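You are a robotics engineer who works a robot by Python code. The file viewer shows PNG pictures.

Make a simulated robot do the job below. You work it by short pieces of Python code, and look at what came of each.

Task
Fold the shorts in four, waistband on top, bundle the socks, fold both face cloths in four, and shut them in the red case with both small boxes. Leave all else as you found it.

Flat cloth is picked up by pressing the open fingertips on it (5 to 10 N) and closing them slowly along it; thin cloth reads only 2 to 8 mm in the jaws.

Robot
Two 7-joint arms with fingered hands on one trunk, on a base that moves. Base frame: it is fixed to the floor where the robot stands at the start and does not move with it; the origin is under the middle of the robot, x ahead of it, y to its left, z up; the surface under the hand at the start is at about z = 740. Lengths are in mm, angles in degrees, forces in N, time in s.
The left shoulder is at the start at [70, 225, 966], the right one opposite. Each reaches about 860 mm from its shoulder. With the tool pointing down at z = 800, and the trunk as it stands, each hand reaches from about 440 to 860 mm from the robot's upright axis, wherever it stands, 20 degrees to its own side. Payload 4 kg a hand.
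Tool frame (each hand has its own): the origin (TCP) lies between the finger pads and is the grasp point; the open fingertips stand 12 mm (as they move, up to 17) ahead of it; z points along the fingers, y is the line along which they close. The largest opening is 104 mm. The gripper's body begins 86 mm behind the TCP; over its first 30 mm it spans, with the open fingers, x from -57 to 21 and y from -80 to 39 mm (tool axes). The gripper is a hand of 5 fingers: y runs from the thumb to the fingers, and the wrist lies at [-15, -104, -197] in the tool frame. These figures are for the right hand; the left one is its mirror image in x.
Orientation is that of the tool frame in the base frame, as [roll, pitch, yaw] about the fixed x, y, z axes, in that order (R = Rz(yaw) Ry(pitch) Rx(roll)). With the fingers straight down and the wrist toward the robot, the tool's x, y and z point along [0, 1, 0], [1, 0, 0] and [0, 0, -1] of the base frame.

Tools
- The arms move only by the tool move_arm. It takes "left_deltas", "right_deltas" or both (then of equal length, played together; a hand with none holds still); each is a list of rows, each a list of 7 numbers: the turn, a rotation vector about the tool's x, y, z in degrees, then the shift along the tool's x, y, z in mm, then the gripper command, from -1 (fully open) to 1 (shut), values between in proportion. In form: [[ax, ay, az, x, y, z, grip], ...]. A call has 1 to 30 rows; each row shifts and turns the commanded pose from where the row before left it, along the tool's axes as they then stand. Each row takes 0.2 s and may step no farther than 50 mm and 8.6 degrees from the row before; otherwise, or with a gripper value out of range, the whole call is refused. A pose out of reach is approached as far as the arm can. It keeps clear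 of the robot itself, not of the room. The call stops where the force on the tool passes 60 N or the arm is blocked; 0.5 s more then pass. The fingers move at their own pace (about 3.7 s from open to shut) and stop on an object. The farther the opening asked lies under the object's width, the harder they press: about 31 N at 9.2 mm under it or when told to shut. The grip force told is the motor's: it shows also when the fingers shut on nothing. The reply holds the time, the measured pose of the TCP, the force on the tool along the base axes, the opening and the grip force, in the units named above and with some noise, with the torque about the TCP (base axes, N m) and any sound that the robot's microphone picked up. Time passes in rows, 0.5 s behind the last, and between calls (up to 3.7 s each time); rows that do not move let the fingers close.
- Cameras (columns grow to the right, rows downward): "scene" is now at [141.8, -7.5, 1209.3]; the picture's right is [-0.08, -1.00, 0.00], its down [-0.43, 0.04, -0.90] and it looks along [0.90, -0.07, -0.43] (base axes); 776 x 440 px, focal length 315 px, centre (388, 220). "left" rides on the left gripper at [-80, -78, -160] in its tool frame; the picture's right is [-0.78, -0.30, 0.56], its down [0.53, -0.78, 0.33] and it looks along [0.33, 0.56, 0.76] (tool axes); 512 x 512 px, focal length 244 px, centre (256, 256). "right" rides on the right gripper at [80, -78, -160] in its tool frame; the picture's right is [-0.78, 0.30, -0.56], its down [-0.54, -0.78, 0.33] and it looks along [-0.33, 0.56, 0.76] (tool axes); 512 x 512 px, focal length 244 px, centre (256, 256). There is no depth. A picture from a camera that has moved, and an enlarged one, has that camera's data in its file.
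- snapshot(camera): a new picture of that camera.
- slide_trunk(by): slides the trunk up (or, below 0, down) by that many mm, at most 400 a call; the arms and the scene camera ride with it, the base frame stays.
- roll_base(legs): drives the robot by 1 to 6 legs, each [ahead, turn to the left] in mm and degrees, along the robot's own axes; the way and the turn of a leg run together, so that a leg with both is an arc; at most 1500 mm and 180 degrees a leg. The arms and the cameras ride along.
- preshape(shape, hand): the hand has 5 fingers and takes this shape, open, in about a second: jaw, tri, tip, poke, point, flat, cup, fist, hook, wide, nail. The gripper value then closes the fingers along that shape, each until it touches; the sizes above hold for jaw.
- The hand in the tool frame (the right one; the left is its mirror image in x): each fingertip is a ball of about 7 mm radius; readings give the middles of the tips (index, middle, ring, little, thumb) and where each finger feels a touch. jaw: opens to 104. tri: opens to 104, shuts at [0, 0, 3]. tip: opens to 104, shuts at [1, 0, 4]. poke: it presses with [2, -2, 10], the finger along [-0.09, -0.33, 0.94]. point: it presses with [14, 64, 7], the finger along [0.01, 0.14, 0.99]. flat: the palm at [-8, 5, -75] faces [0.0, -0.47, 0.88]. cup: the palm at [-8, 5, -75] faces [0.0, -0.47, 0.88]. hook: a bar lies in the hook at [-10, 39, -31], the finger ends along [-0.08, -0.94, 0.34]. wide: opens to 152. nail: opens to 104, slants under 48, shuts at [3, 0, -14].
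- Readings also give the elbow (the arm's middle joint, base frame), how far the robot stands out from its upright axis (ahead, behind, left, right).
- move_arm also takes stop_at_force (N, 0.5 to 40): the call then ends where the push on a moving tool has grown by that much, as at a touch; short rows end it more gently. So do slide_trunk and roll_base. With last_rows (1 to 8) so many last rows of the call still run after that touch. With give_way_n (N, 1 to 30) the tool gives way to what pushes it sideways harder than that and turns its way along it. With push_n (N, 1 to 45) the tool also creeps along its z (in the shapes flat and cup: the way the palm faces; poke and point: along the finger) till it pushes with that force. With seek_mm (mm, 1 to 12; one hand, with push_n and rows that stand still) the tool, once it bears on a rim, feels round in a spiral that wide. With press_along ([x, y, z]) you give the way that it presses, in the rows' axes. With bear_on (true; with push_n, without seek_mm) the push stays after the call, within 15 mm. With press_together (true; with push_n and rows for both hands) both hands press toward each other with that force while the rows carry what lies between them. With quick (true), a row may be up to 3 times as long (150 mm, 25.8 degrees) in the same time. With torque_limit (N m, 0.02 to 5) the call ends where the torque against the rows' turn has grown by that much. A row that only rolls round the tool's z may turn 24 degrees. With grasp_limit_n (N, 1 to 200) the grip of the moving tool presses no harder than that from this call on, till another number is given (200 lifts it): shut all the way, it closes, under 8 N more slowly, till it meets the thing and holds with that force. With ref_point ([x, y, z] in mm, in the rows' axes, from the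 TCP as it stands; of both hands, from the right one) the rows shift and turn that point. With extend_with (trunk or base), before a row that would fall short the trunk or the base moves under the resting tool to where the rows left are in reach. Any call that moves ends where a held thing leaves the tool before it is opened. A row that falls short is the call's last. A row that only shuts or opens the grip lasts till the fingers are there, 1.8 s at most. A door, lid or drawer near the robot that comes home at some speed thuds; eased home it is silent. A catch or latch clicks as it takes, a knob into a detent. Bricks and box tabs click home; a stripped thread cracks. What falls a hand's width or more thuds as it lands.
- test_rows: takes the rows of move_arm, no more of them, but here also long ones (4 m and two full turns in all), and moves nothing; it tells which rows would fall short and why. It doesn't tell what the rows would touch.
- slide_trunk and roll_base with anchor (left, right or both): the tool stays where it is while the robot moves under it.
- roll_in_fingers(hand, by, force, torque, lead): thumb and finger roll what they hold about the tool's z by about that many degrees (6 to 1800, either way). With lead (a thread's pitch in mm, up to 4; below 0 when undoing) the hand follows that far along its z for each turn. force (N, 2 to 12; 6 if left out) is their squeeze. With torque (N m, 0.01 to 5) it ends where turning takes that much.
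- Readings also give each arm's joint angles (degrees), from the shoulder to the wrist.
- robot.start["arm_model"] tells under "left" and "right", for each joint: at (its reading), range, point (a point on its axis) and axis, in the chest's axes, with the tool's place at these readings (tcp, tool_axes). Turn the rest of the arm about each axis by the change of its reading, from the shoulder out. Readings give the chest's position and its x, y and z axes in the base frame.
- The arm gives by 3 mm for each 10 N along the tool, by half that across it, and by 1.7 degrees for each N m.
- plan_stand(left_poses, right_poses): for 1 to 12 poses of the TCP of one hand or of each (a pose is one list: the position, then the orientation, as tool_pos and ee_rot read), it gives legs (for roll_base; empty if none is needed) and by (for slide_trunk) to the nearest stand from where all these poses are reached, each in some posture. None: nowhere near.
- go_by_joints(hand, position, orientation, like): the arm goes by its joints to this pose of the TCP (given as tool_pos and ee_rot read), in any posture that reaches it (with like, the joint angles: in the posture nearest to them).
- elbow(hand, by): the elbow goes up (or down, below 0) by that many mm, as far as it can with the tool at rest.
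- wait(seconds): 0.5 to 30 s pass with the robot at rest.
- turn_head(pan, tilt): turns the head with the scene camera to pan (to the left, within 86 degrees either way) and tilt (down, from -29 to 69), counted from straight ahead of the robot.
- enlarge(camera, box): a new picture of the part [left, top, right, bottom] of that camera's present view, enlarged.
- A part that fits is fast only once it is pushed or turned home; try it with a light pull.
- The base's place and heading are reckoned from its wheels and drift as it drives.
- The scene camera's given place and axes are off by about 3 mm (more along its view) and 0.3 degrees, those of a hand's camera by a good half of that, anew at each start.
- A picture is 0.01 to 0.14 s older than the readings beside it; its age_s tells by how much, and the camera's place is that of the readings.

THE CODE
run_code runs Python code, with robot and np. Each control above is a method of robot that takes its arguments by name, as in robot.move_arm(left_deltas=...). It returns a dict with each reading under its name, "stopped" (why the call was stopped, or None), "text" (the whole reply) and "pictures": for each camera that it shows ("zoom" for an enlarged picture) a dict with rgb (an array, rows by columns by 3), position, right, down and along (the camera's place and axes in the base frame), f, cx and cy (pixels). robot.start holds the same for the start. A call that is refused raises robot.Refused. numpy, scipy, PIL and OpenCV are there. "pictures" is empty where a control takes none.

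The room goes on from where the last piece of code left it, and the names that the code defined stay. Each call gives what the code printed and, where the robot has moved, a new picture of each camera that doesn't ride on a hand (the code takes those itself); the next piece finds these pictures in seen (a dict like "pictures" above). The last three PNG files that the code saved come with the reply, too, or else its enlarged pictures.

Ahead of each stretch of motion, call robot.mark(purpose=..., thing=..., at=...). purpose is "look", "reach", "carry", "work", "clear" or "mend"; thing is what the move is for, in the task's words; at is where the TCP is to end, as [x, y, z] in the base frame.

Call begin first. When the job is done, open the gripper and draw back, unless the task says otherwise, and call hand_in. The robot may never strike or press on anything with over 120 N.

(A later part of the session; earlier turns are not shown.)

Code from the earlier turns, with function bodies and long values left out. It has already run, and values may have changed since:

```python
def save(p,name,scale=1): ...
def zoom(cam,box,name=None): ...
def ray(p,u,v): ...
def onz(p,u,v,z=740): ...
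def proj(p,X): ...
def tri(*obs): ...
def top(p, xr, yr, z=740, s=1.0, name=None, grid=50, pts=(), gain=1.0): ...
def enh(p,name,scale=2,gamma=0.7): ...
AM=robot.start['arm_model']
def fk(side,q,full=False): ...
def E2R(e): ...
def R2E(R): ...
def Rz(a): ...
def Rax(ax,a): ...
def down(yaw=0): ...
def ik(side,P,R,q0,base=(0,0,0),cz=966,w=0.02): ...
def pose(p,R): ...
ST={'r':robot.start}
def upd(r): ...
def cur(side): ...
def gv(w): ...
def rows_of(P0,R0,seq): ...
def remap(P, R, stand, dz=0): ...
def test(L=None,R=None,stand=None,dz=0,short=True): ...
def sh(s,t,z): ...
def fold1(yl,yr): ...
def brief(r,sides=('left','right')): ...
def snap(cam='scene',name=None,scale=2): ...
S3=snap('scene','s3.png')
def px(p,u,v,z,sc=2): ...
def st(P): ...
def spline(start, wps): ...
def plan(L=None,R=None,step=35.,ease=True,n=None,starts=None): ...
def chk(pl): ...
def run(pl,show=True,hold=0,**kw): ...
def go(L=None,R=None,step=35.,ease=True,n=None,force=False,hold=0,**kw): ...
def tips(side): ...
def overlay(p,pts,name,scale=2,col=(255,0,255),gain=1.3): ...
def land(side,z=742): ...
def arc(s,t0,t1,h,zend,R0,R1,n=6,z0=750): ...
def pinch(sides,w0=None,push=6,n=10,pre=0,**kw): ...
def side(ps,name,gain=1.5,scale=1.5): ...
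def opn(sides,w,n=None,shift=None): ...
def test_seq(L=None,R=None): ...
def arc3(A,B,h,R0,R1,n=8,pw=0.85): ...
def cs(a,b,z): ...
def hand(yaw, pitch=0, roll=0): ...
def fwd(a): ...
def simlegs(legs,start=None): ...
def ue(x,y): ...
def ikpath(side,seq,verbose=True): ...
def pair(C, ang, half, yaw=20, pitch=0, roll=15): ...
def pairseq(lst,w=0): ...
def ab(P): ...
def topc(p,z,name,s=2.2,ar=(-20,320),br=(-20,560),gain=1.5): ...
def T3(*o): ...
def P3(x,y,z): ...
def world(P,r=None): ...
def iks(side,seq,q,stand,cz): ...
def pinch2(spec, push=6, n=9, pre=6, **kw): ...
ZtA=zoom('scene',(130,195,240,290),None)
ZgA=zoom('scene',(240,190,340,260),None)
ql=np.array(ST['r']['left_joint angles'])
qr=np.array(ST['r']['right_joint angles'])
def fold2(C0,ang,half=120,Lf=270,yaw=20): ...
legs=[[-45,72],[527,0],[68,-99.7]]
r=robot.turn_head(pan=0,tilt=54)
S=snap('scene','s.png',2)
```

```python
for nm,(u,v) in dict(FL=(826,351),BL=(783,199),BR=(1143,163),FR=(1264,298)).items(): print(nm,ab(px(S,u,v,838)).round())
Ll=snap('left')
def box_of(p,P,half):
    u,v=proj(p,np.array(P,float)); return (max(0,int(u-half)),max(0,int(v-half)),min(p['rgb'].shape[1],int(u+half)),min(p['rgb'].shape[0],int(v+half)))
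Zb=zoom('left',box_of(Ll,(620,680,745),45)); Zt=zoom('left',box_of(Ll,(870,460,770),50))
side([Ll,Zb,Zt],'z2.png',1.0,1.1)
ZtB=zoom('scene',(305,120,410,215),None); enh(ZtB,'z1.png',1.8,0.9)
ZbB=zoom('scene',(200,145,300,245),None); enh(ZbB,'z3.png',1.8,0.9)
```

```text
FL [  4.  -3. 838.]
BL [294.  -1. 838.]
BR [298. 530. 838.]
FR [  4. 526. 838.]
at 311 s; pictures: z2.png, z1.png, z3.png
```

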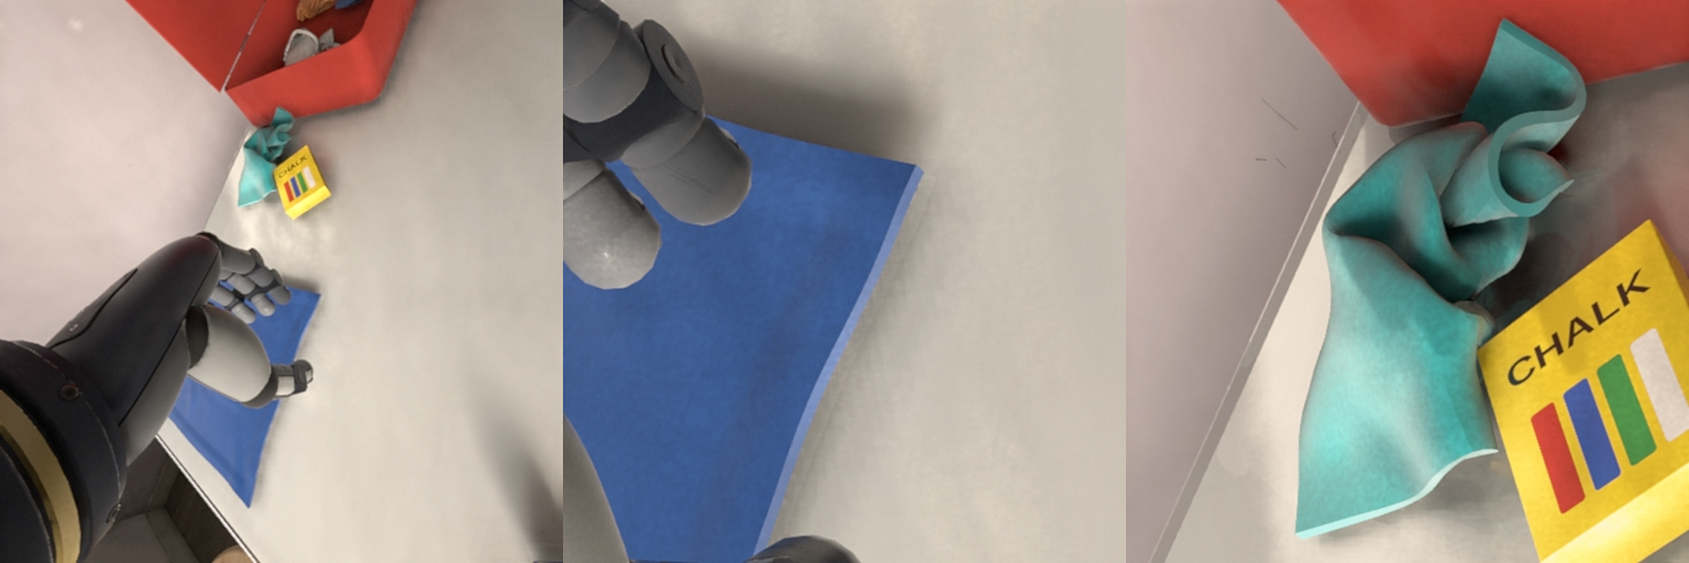

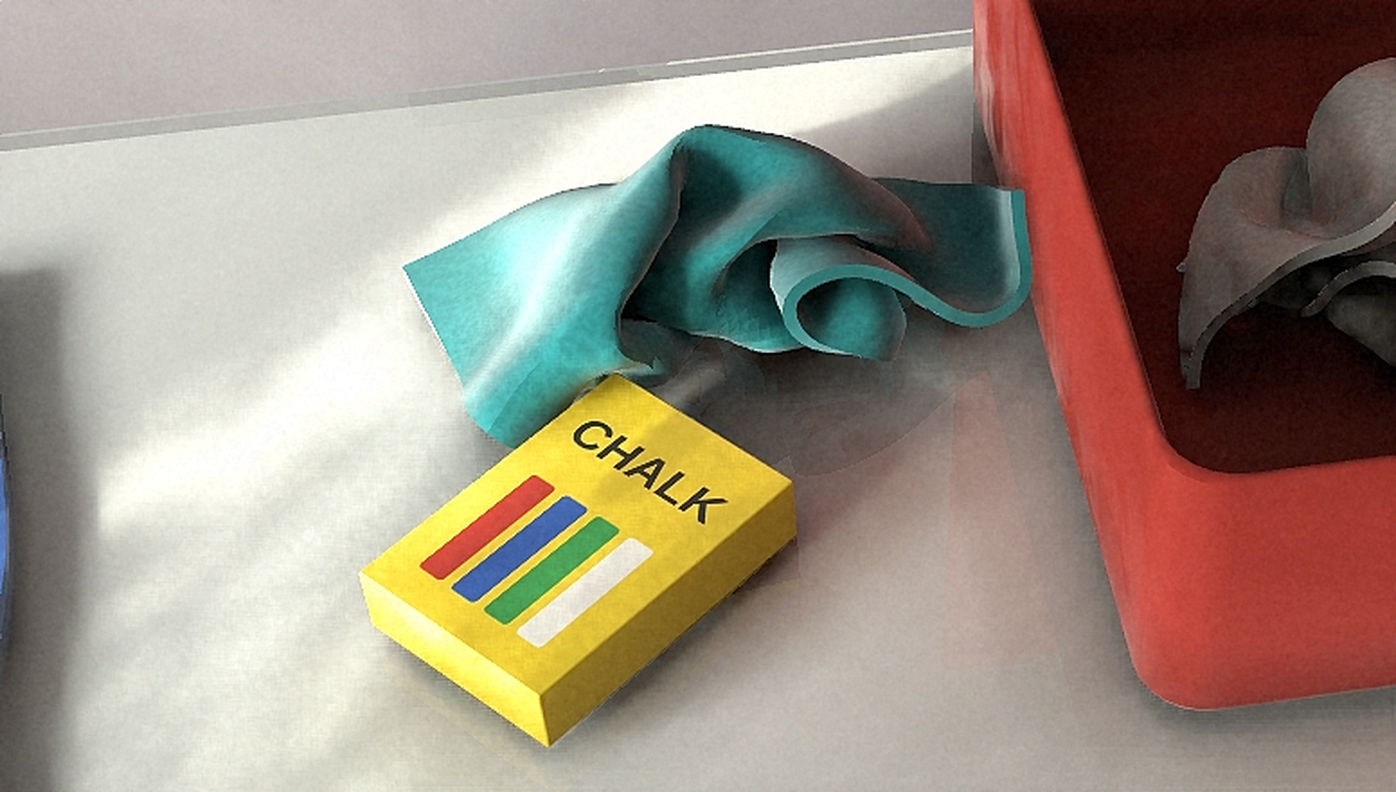

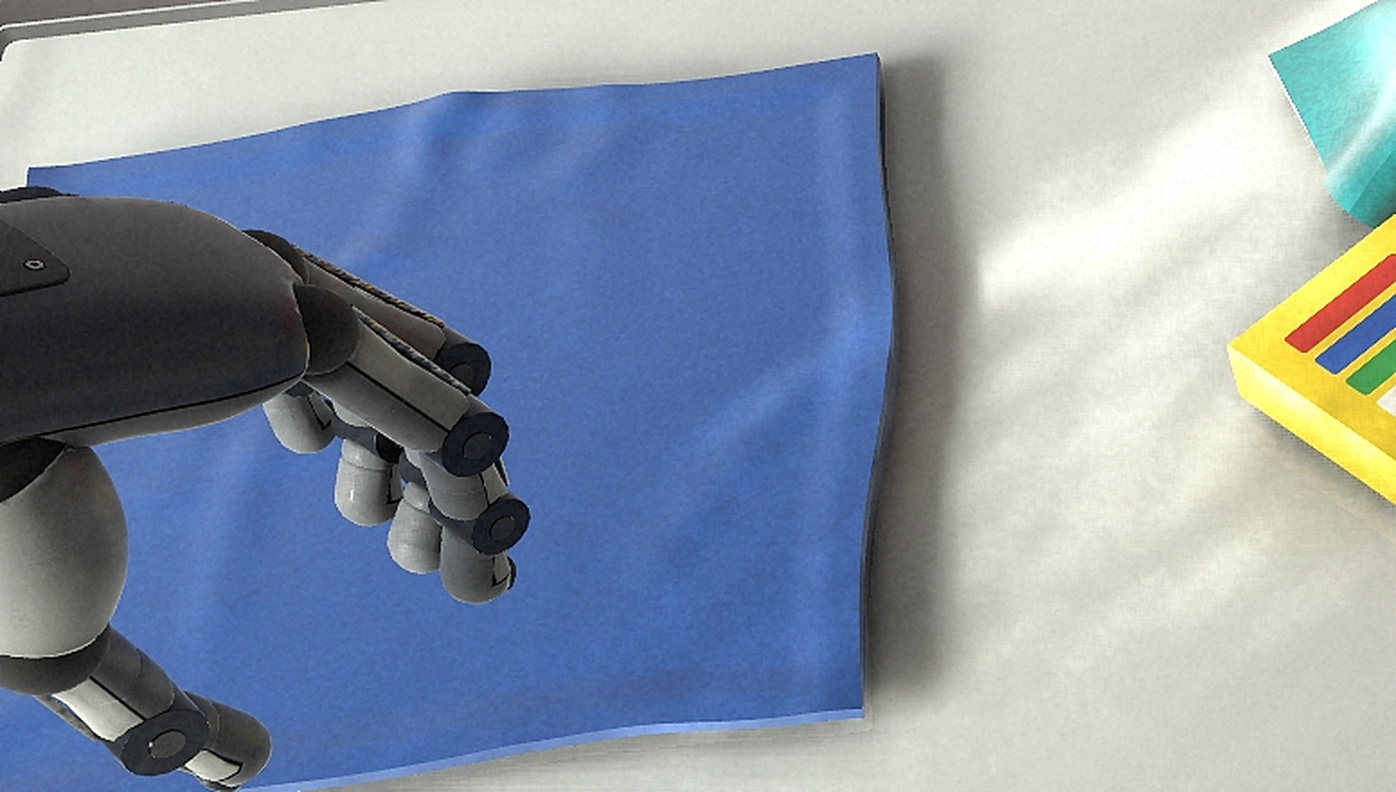

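```python
k=1.8; m=1.1
def zt(u,v): return (Zt,(u-1126)/m,v/m)
print('corner',tri((ZtB,404/k,268/k),zt(1297,530)))
print('right corner',tri((ZtB,1020/k,190/k),zt(1505,20)))
print('peak',tri((ZtB,700/k,127/k),zt(1328,215)))
B4=[px(S,u,v,747) for u,v in((545,305),(541,469),(277,514),(332,333))]
print(np.round(B4)); print([round(np.linalg.norm(B4[i]-B4[(i+1)%4])) for i in range(4)],np.linalg.norm(B4[0]-B4[2]),np.linalg.norm(B4[1]-B4[3]))
top(Zt,(760,1000),(330,600),z=748,s=3.5,name='t.png',grid=20)
top(ZtB,(680,1000),(330,600),z=748,s=3.0,name='t2.png',grid=20)
```

```text
corner (array([894.2, 556.4, 743.2]), [1.4, 1.4])
right corner (array([887.3, 351. , 778.5]), [1.1, 1.1])
peak (array([898.6, 453.4, 796.3]), [1.1, 1.1])
[[889. 692. 747.]
 [617. 643. 747.]
 [564. 915. 747.]
 [840. 965. 747.]]
[277, 277, 280, 277] 394.40788680539407 391.4572685206664
at 311 s; pictures: t.png, t2.png
```

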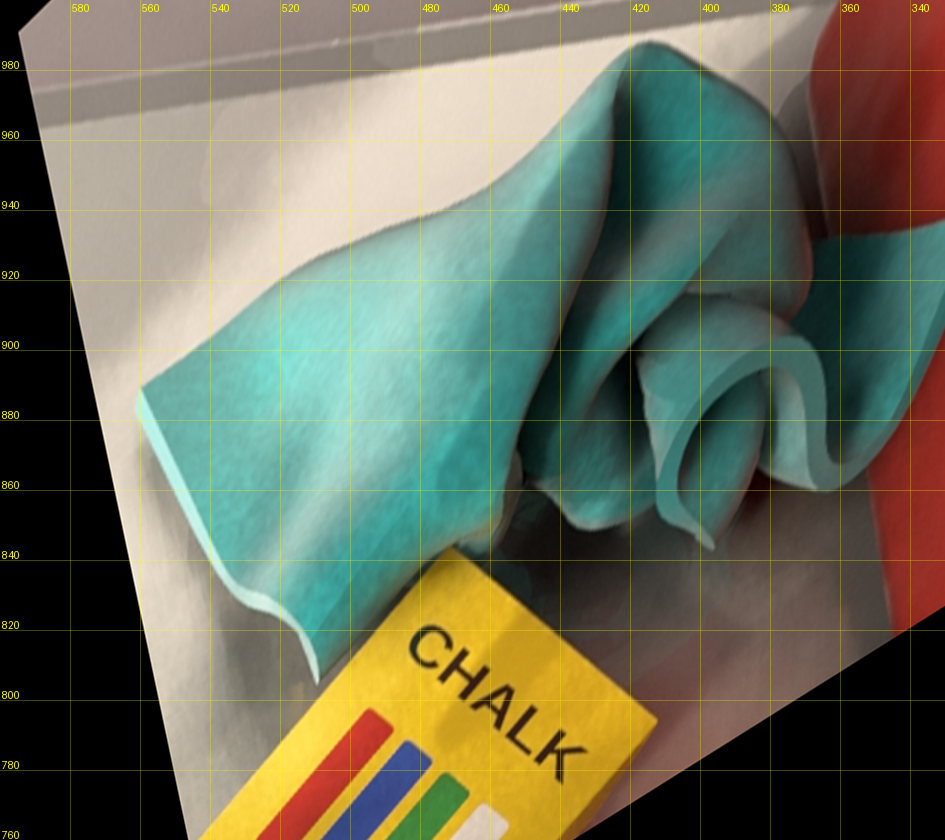

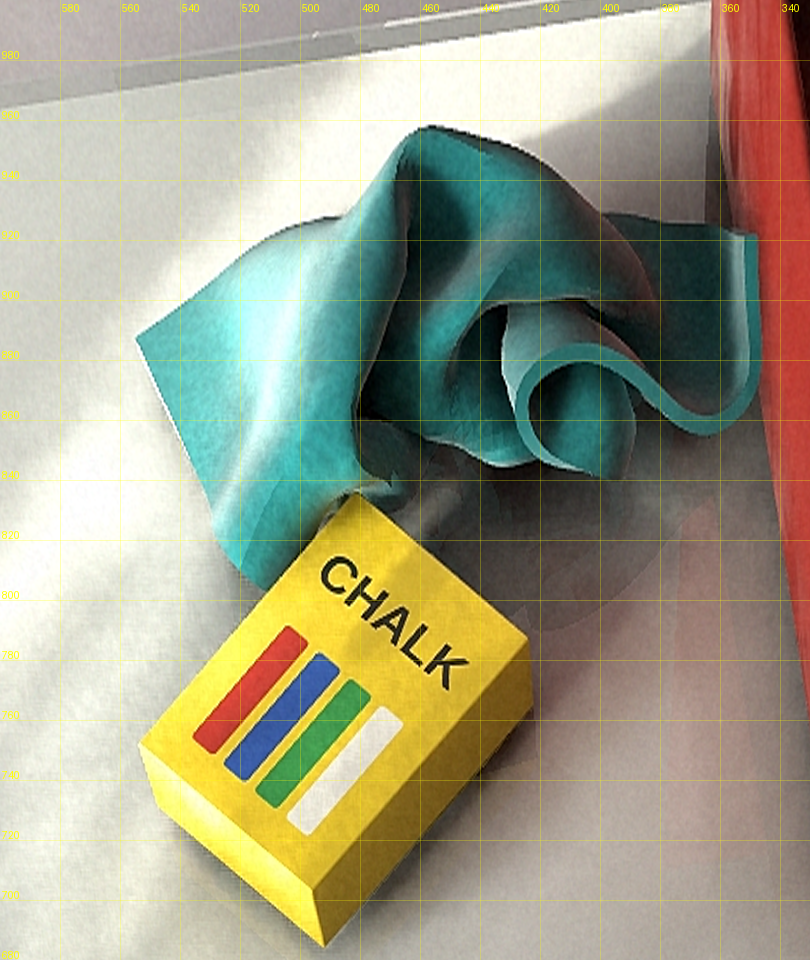

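```python
Rg=hand(-32,5,0); G=np.array([872.,538,768])
print(test(L=[(np.array([700.,600,850]),Rg),(G+[0,0,40],Rg),(G-[0,0,14],Rg)],dz=-70))
robot.mark(purpose='reach',thing='face cloth (teal)',at=G.tolist())
r=robot.slide_trunk(by=-70); upd(r)
r=go(L=[(np.array([720.,610,845]),Rg,42),(G+[-8,3,38],Rg,42),(G,Rg,42)],step=38)
print(land('left').round())
Ll=snap('left'); Zt2=zoom('left',(170,190,370,390)); 
Zs=zoom('scene',(290,90,410,190),None); enh(Zs,'z1.png',1.6,0.9)
side([Ll,Zt2],'z2.png',1.0,1.5)
top(Zt2,(800,960),(460,610),z=748,s=4,name='t.png',grid=20,pts=land('left'))
```

```text
every row is in reach
t 315.8 stopped: None base [97.4, 385.4, -1.1] chest z 1069.1
  left pos [872.4, 538.1, 768.0] rot [175.0, 0.0, 58.2] F [1.1, -1.2, -1.0] w 42.1 gf 0.0 elbow [477.0, 692.0, 977.0] q [71.7, 18.2, -65.1, 38.2, 77.4, -47.2, -19.4]
  > left joints allow a turn about the tool's z of: [10.0, -80.0]
[[893. 518. 742.]
 [903. 532. 742.]
 [912. 547. 742.]
 [920. 558. 742.]
 [848. 553. 742.]]
at 316 s; pictures: scene, z1.png, z2.png, t.png
```

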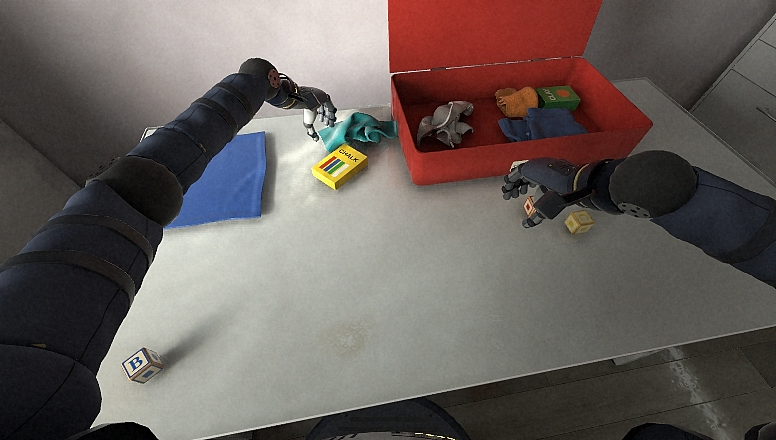

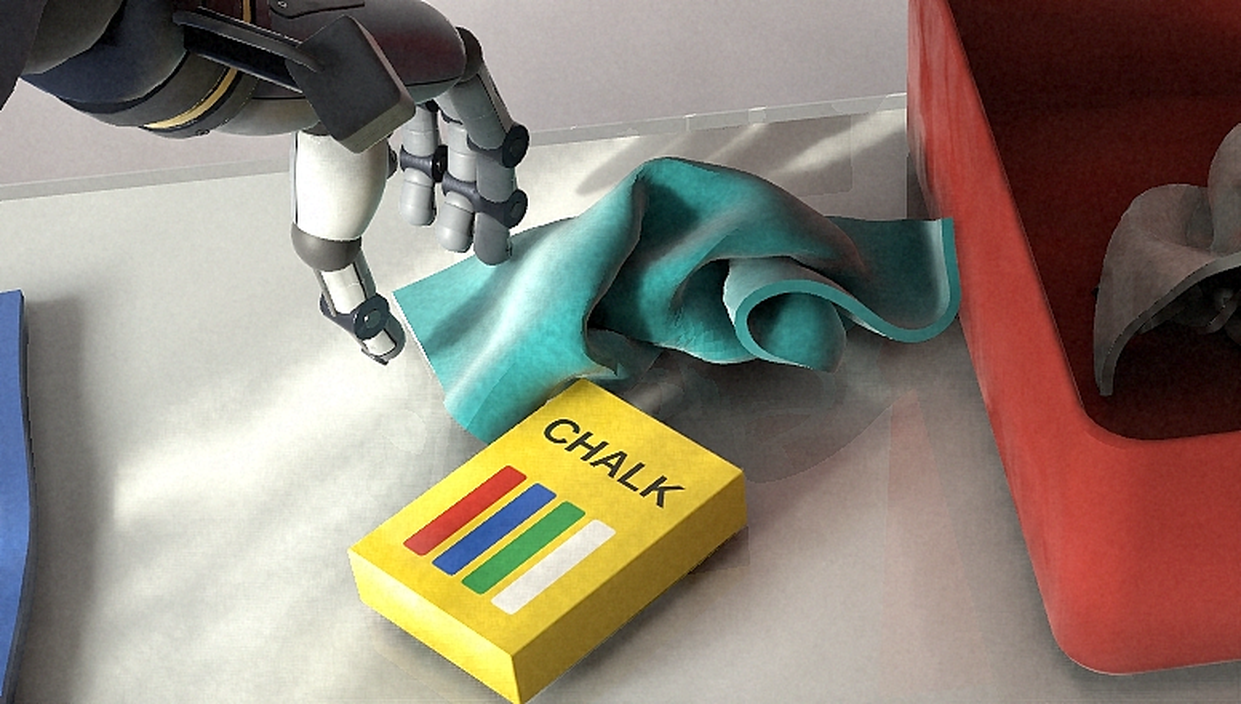

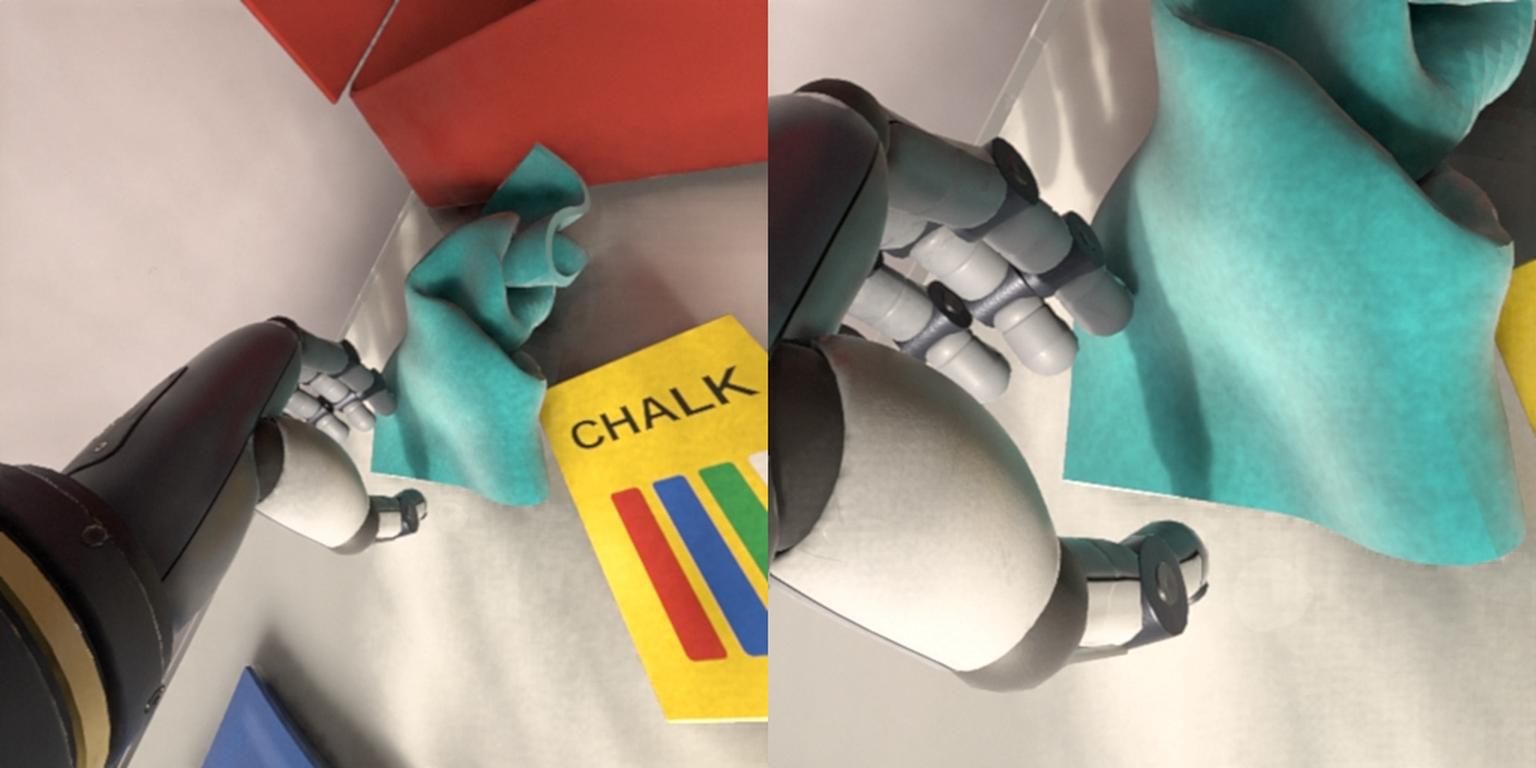

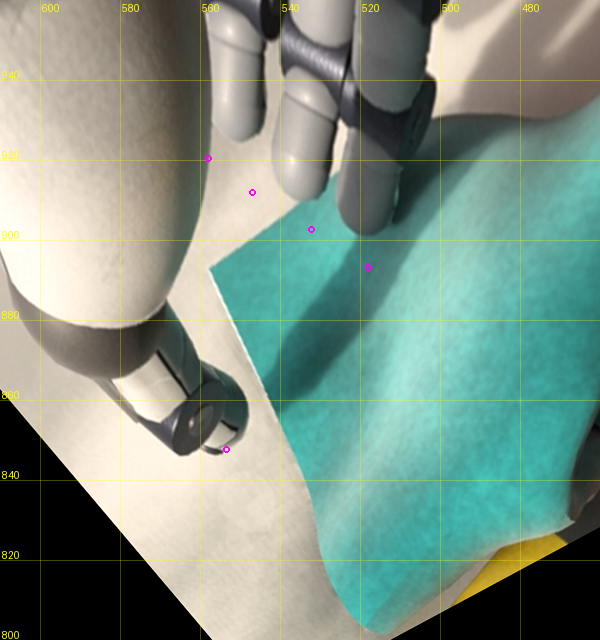

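```python
robot.mark(purpose='reach',thing='face cloth (teal)',at=[875,536,753])
r=pinch2({'left':4},n=8,pre=6,grasp_limit_n=16)
print(r['left_fingertips'])
Ll=snap('left'); Zt2=zoom('left',(170,190,370,390)); 
Zs=zoom('scene',(290,90,410,190),None); enh(Zs,'z1.png',1.6,0.9)
side([Ll,Zt2],'z2.png',1.0,1.5)
```

```text
t 321.2 stopped: None base [97.4, 385.4, -1.1] chest z 1069.1
  left pos [877.1, 534.1, 753.2] rot [174.6, 0.0, 58.1] F [-2.4, -1.2, 5.8] w 8.8 gf 15.3 elbow [480.0, 674.0, 973.0] q [71.1, 15.1, -63.6, 32.2, 78.7, -45.4, -24.0]
  > left_mean force: [-2.52, -1.63, 6.05]
  > right_mean force: [1.93, -0.15, -0.02]
  > left joints allow a turn about the tool's z of: [0.0, -80.0]
[[-5.9, 12.1, 4.9], [10.6, 8.1, 0.9], [28.2, 6.6, 0.4], [42.6, 8.9, -12.3], [-0.3, -4.2, 0.8]]
at 321 s; pictures: scene, z1.png, z2.png
```

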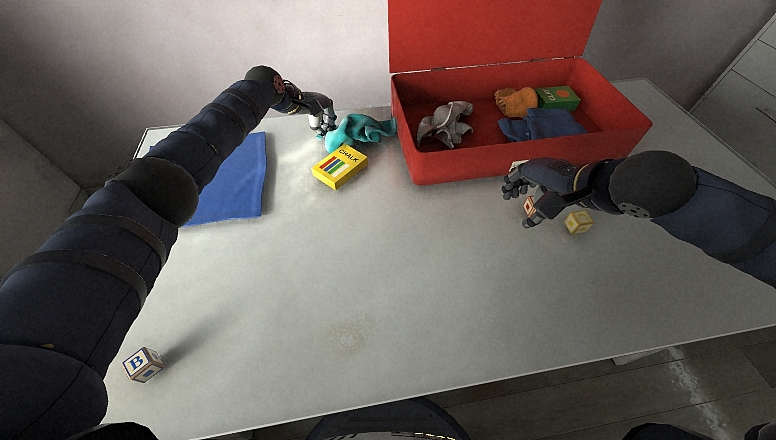

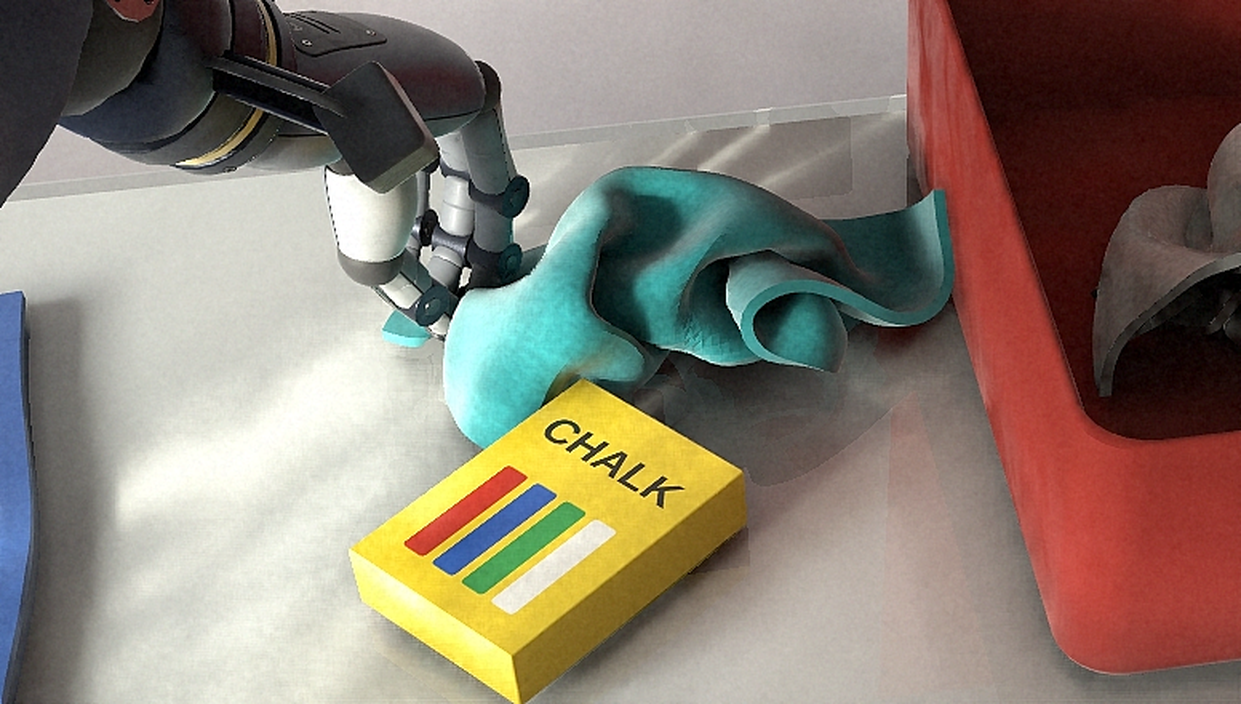

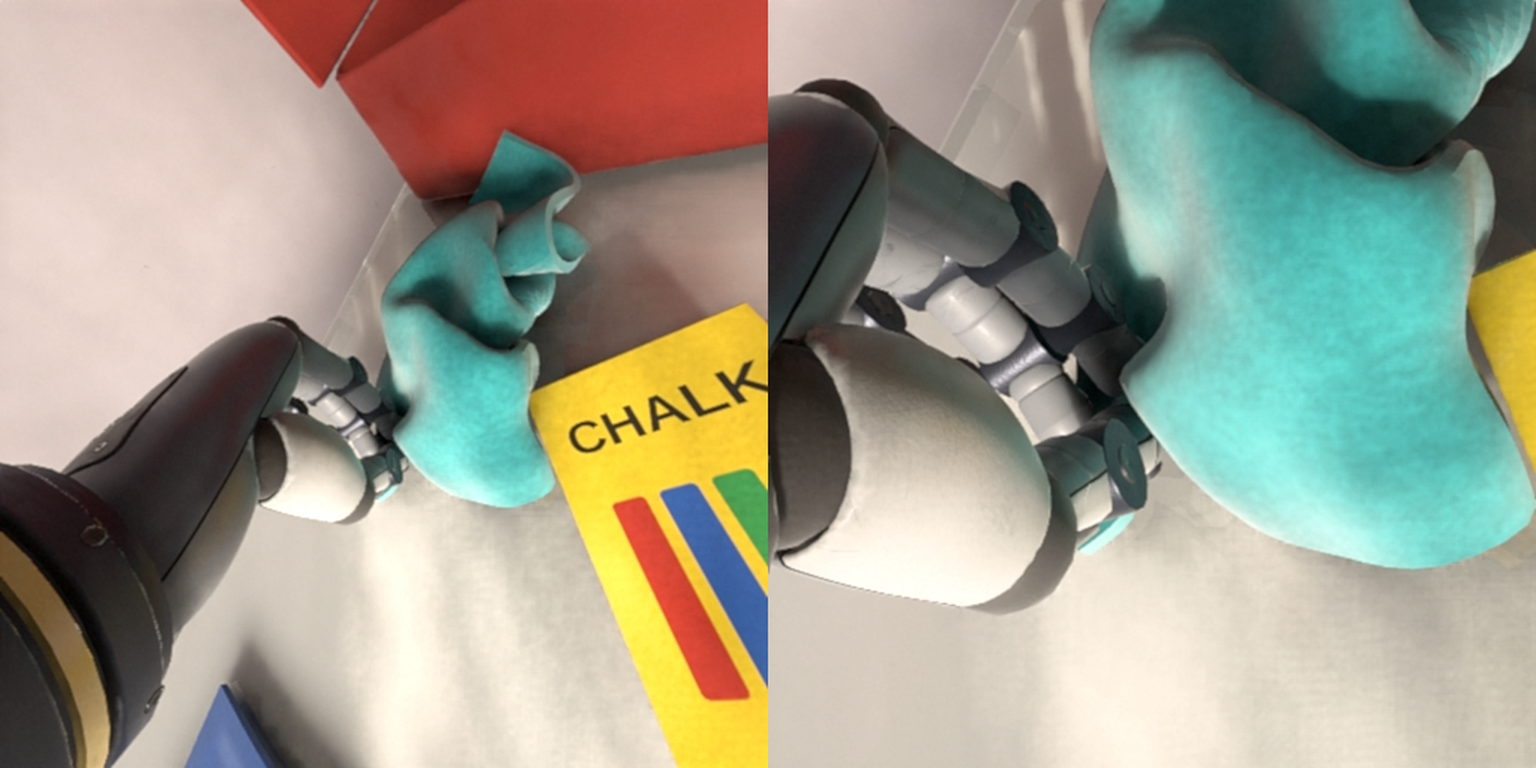

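```python
P,R=cur('left')
robot.mark(purpose='carry',thing='face cloth (teal)',at=[640,500,1160])
r=go(L=[(P+[-1,-3,45],R,0),(np.array([862.,505,900]),hand(-34,8,0),0),(np.array([815.,490,1030]),hand(-38,12,0),0)],step=30)
Zs=zoom('scene',(260,20,460,220),None); enh(Zs,'z1.png',1.6,0.9)
if r and not r['stopped']:
    r=robot.slide_trunk(by=135); brief(r,('left',))
    S=snap('scene','s.png',2); Rr=snap('right'); Ll=snap('left'); side([Ll,Rr],'z2.png',1.1,1.5)
```

```text
t 324.2 stopped: None base [97.4, 385.4, -1.1] chest z 1069.0
  left pos [817.0, 489.6, 1025.2] rot [168.7, 0.0, 52.0] F [0.1, 0.3, -1.8] w 5.2 gf 16.3 elbow [474.0, 740.0, 1073.0] q [89.0, 27.0, -61.7, 65.4, 78.2, -66.4, -1.9]
  > left joints allow a turn about the tool's z of: [40.0, -120.0]
t 327.1 stopped: None base [97.4, 385.4, -1.1] chest z 1202.7
  left pos [817.6, 490.2, 1158.7] rot [168.7, -0.1, 52.0] F [0.1, -1.7, -2.7] w 5.2 gf 16.1 elbow [474.0, 740.0, 1207.0] q [89.0, 27.1, -61.7, 65.3, 78.2, -66.3, -1.9]
at 328 s; pictures: scene, z1.png, s.png, z2.png
```

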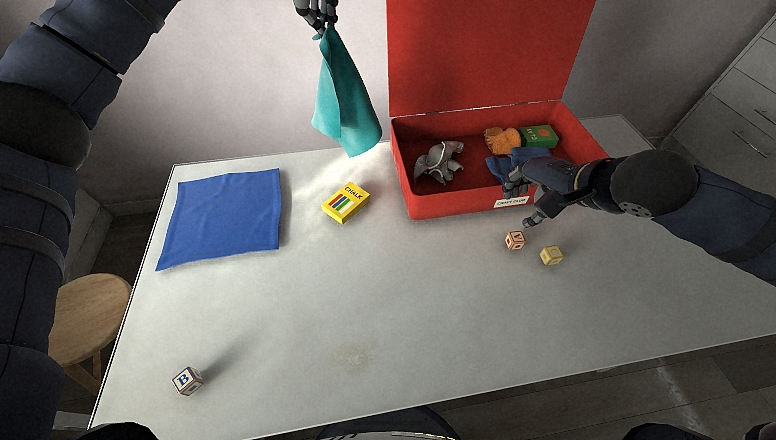

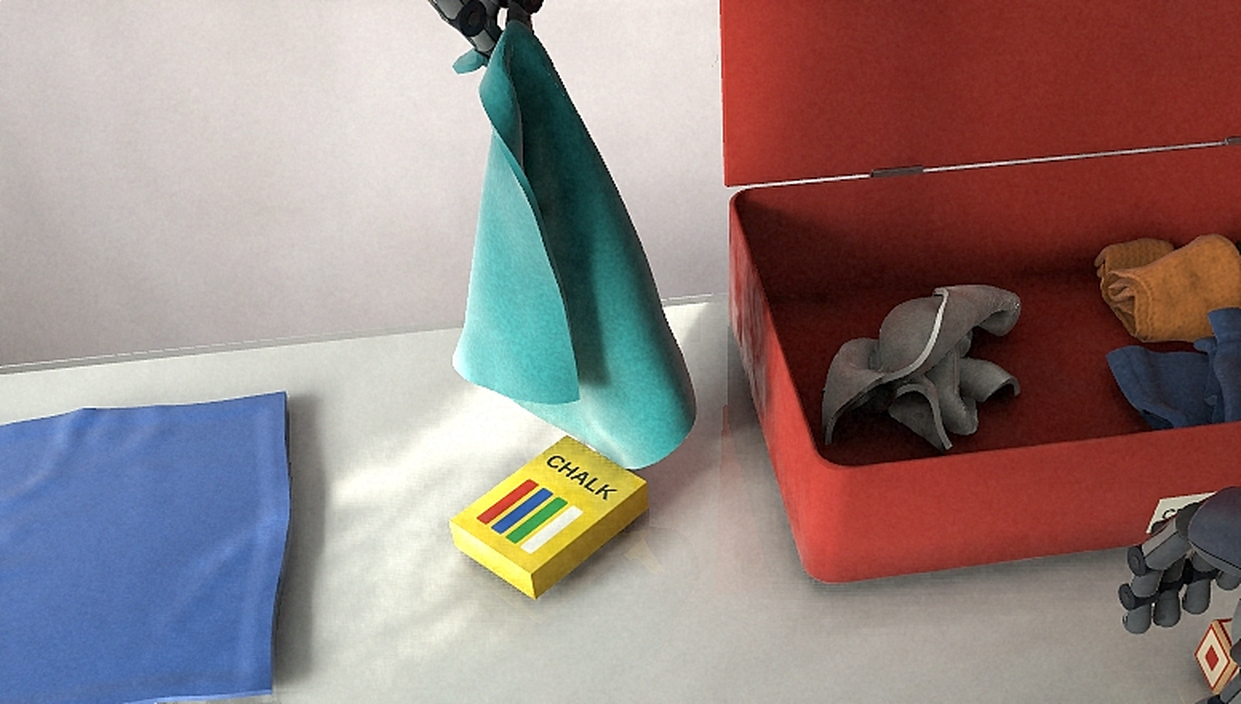

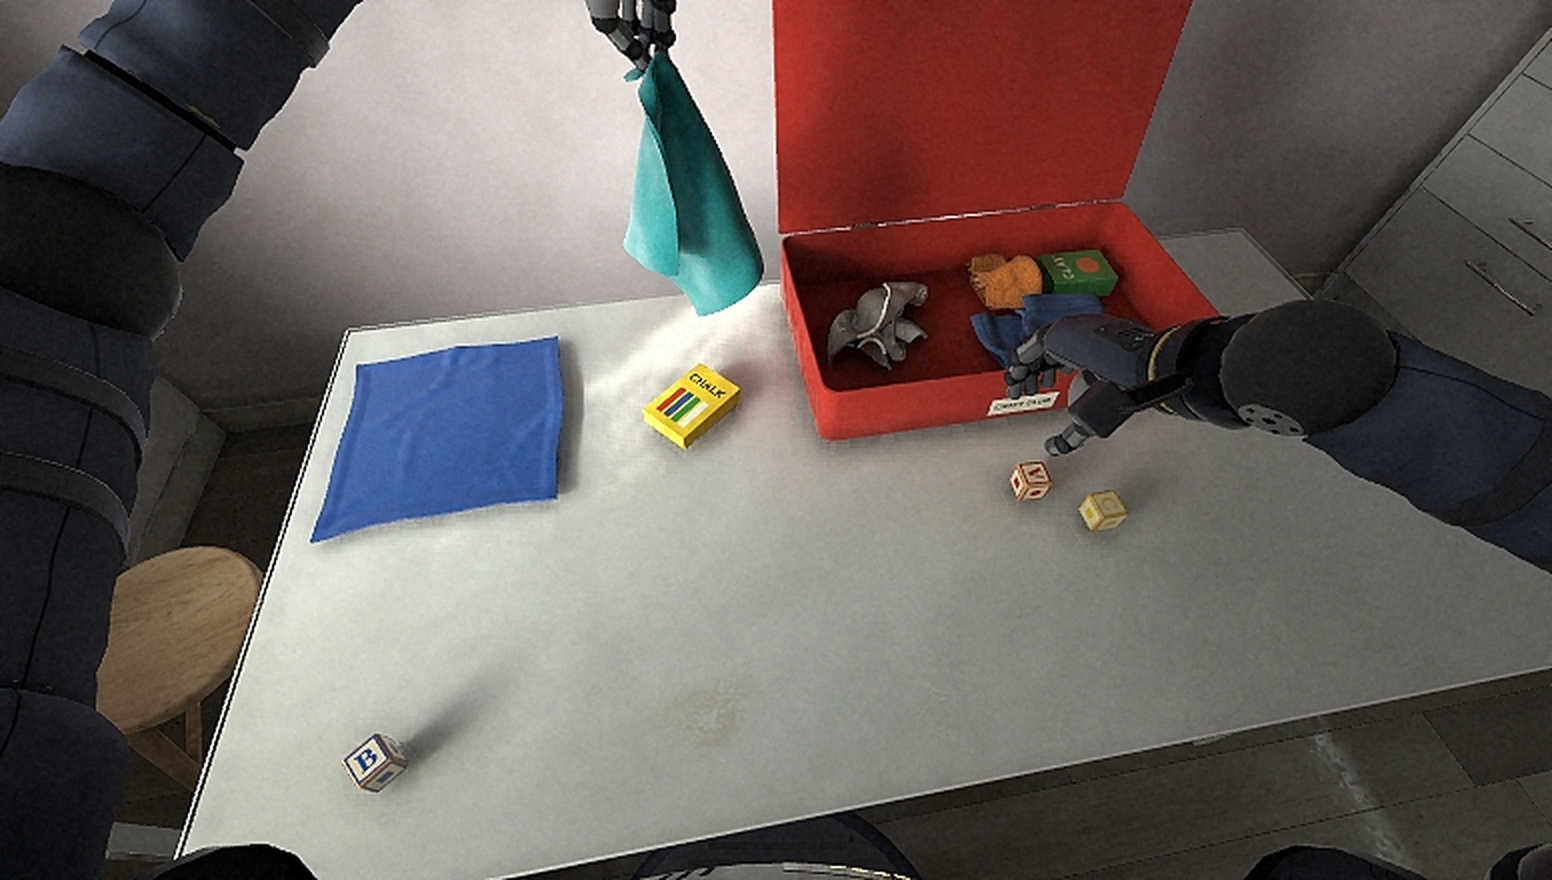

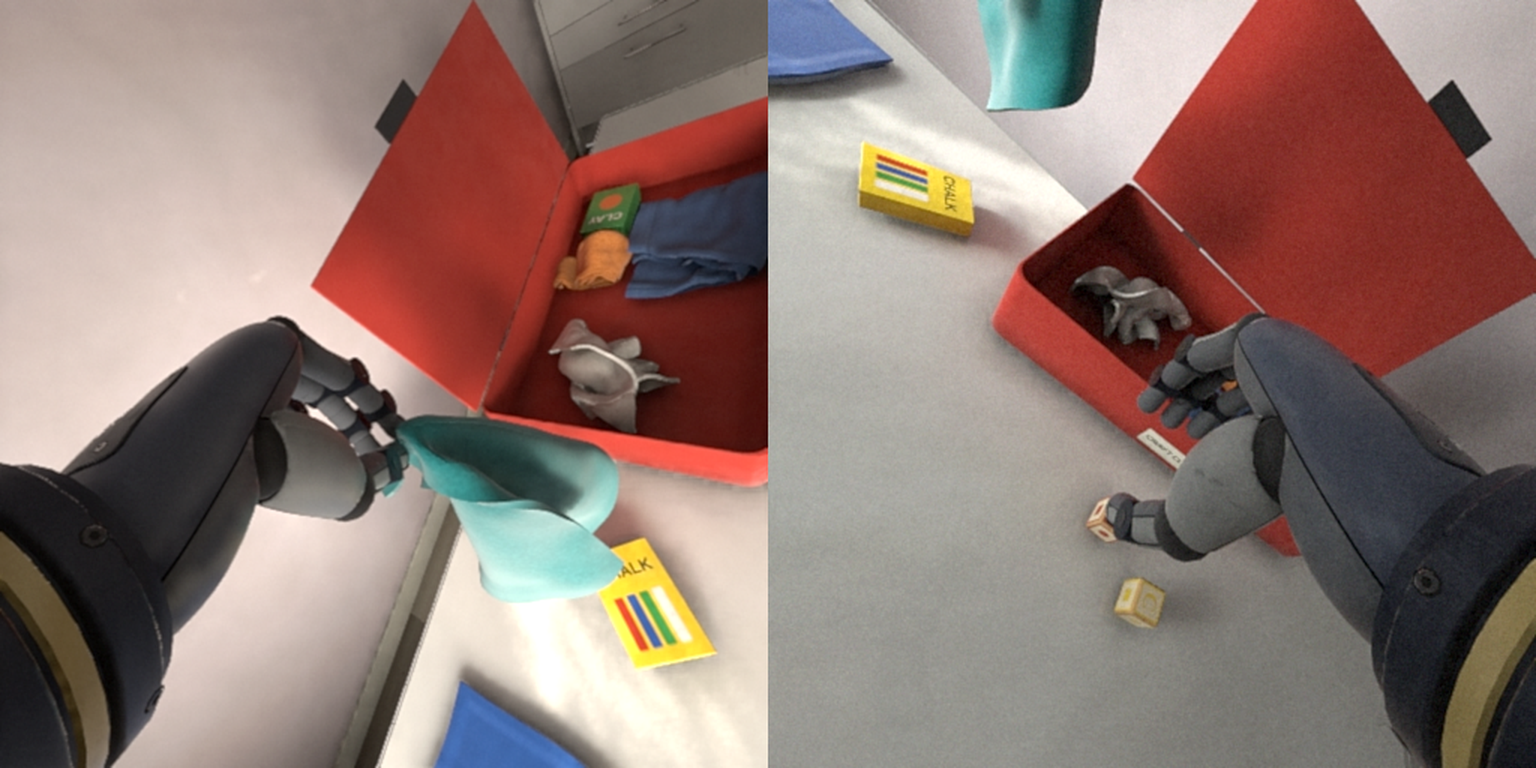

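```python
print('bottom',tri((S,703/2,315/2),(Rr,(988-768)/1.5,110/1.5)))
print('near corner',tri((S,677/2,276/2),(Ll,622/1.5,567/1.5)))
Zs=zoom('scene',(270,10,420,170),None); enh(Zs,'z1.png',1.9,0.9)
Zl=zoom('left',(245,260,430,420),None); Zr=zoom('right',(110,0,260,110),None); side([Zl,Zr],'z2.png',1.1,1.5)
print(tips('left').round())
```

```text
bottom (array([792.9, 462.6, 877.4]), [0.4, 0.4])
near corner (array([743.4, 477. , 977.1]), [0.7, 0.7])
[[ 824.  475. 1156.]
 [ 828.  495. 1159.]
 [ 839.  510. 1160.]
 [ 847.  521. 1172.]
 [ 814.  492. 1157.]]
at 331 s; pictures: z1.png, z2.png
```

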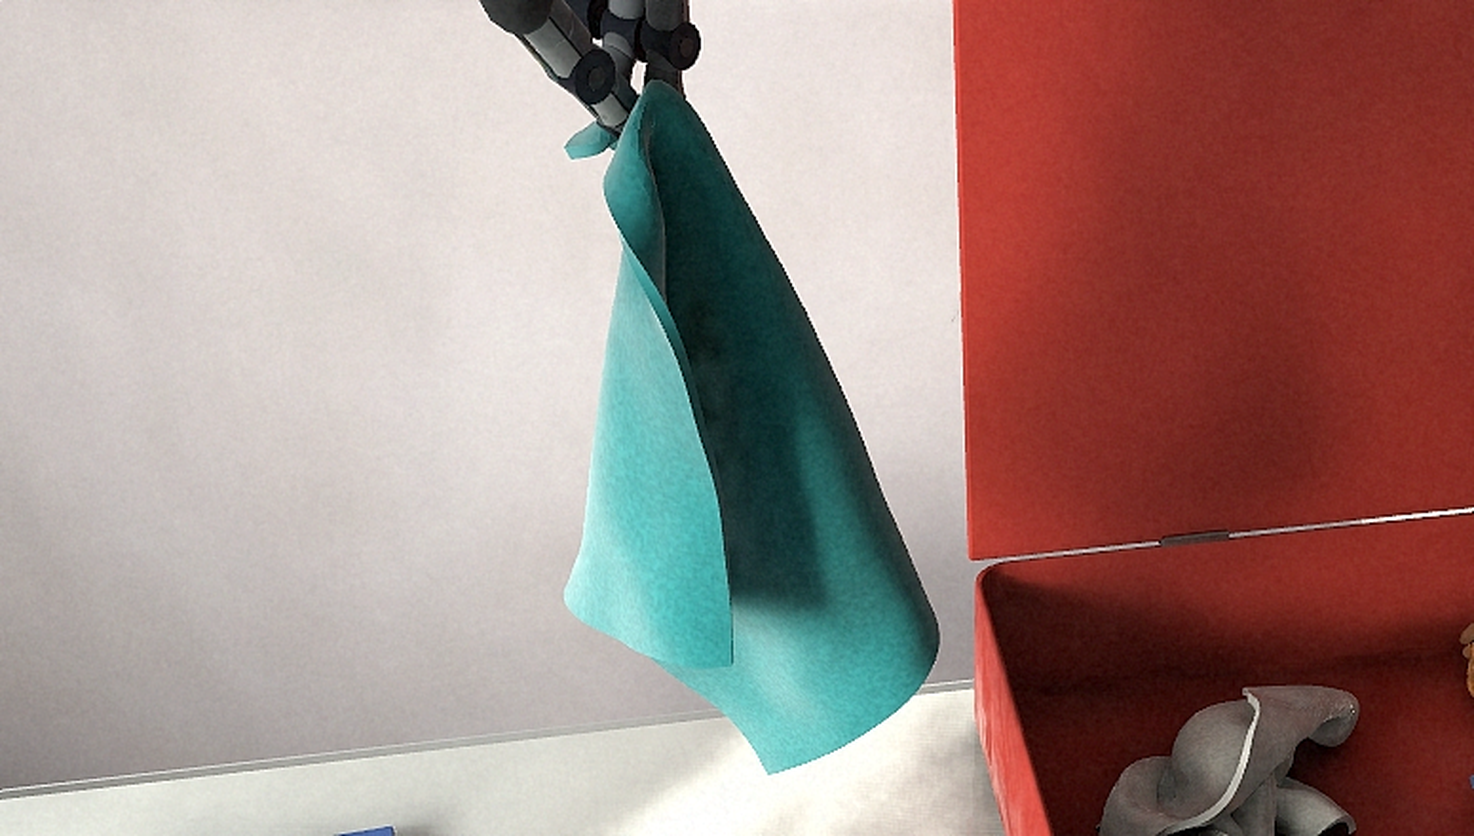

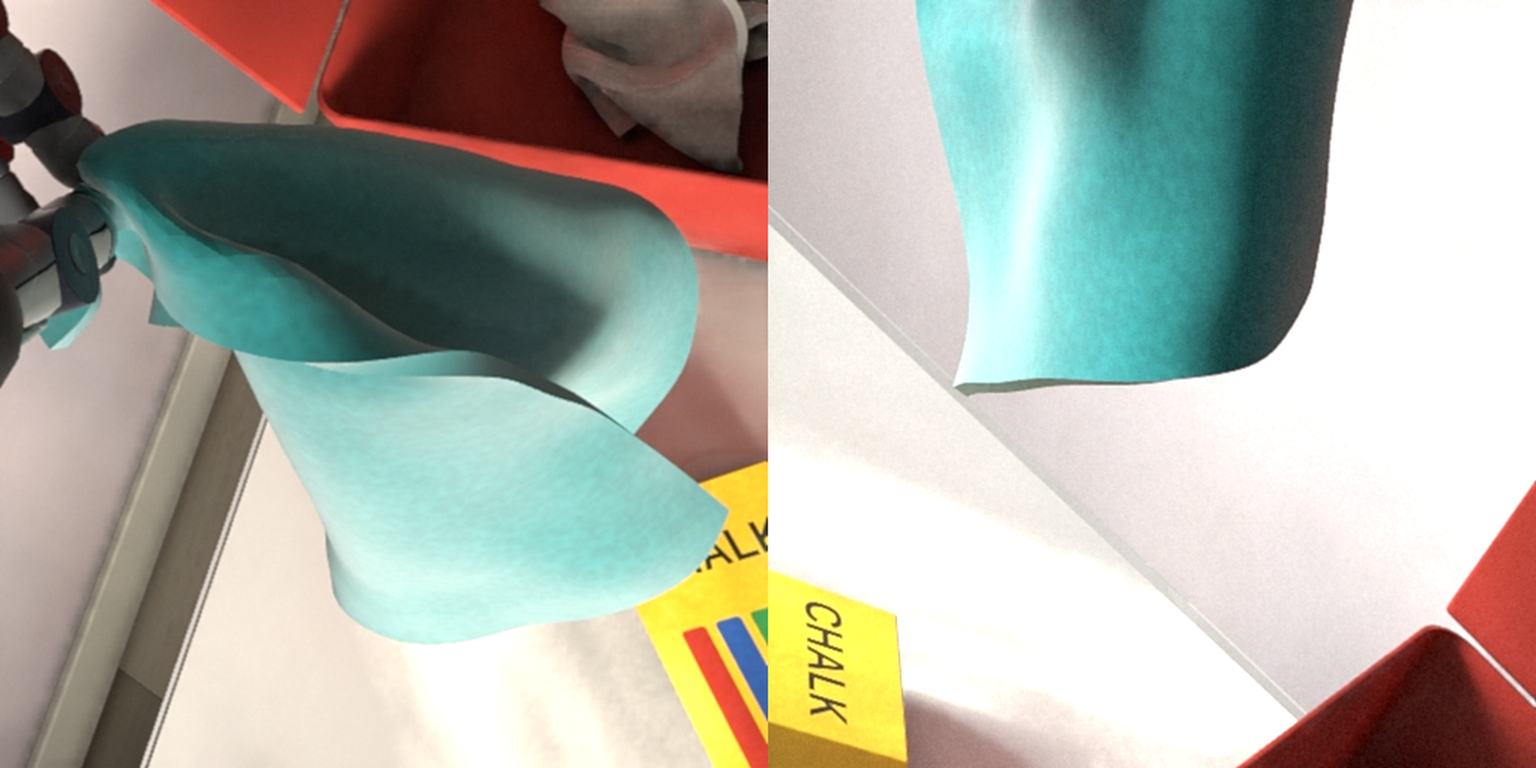

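```python
G1=zoom('scene',(405,132,475,192),None); enh(G1,'z1.png',1.8,0.7)
G2=zoom('left',(355,200,465,310),None); G3=zoom('right',(190,155,295,260),None)
enh(G2,'z2.png',2,0.8); enh(G3,'z3.png',2,0.7)
```

```text
at 331 s; pictures: z1.png, z2.png, z3.png
```

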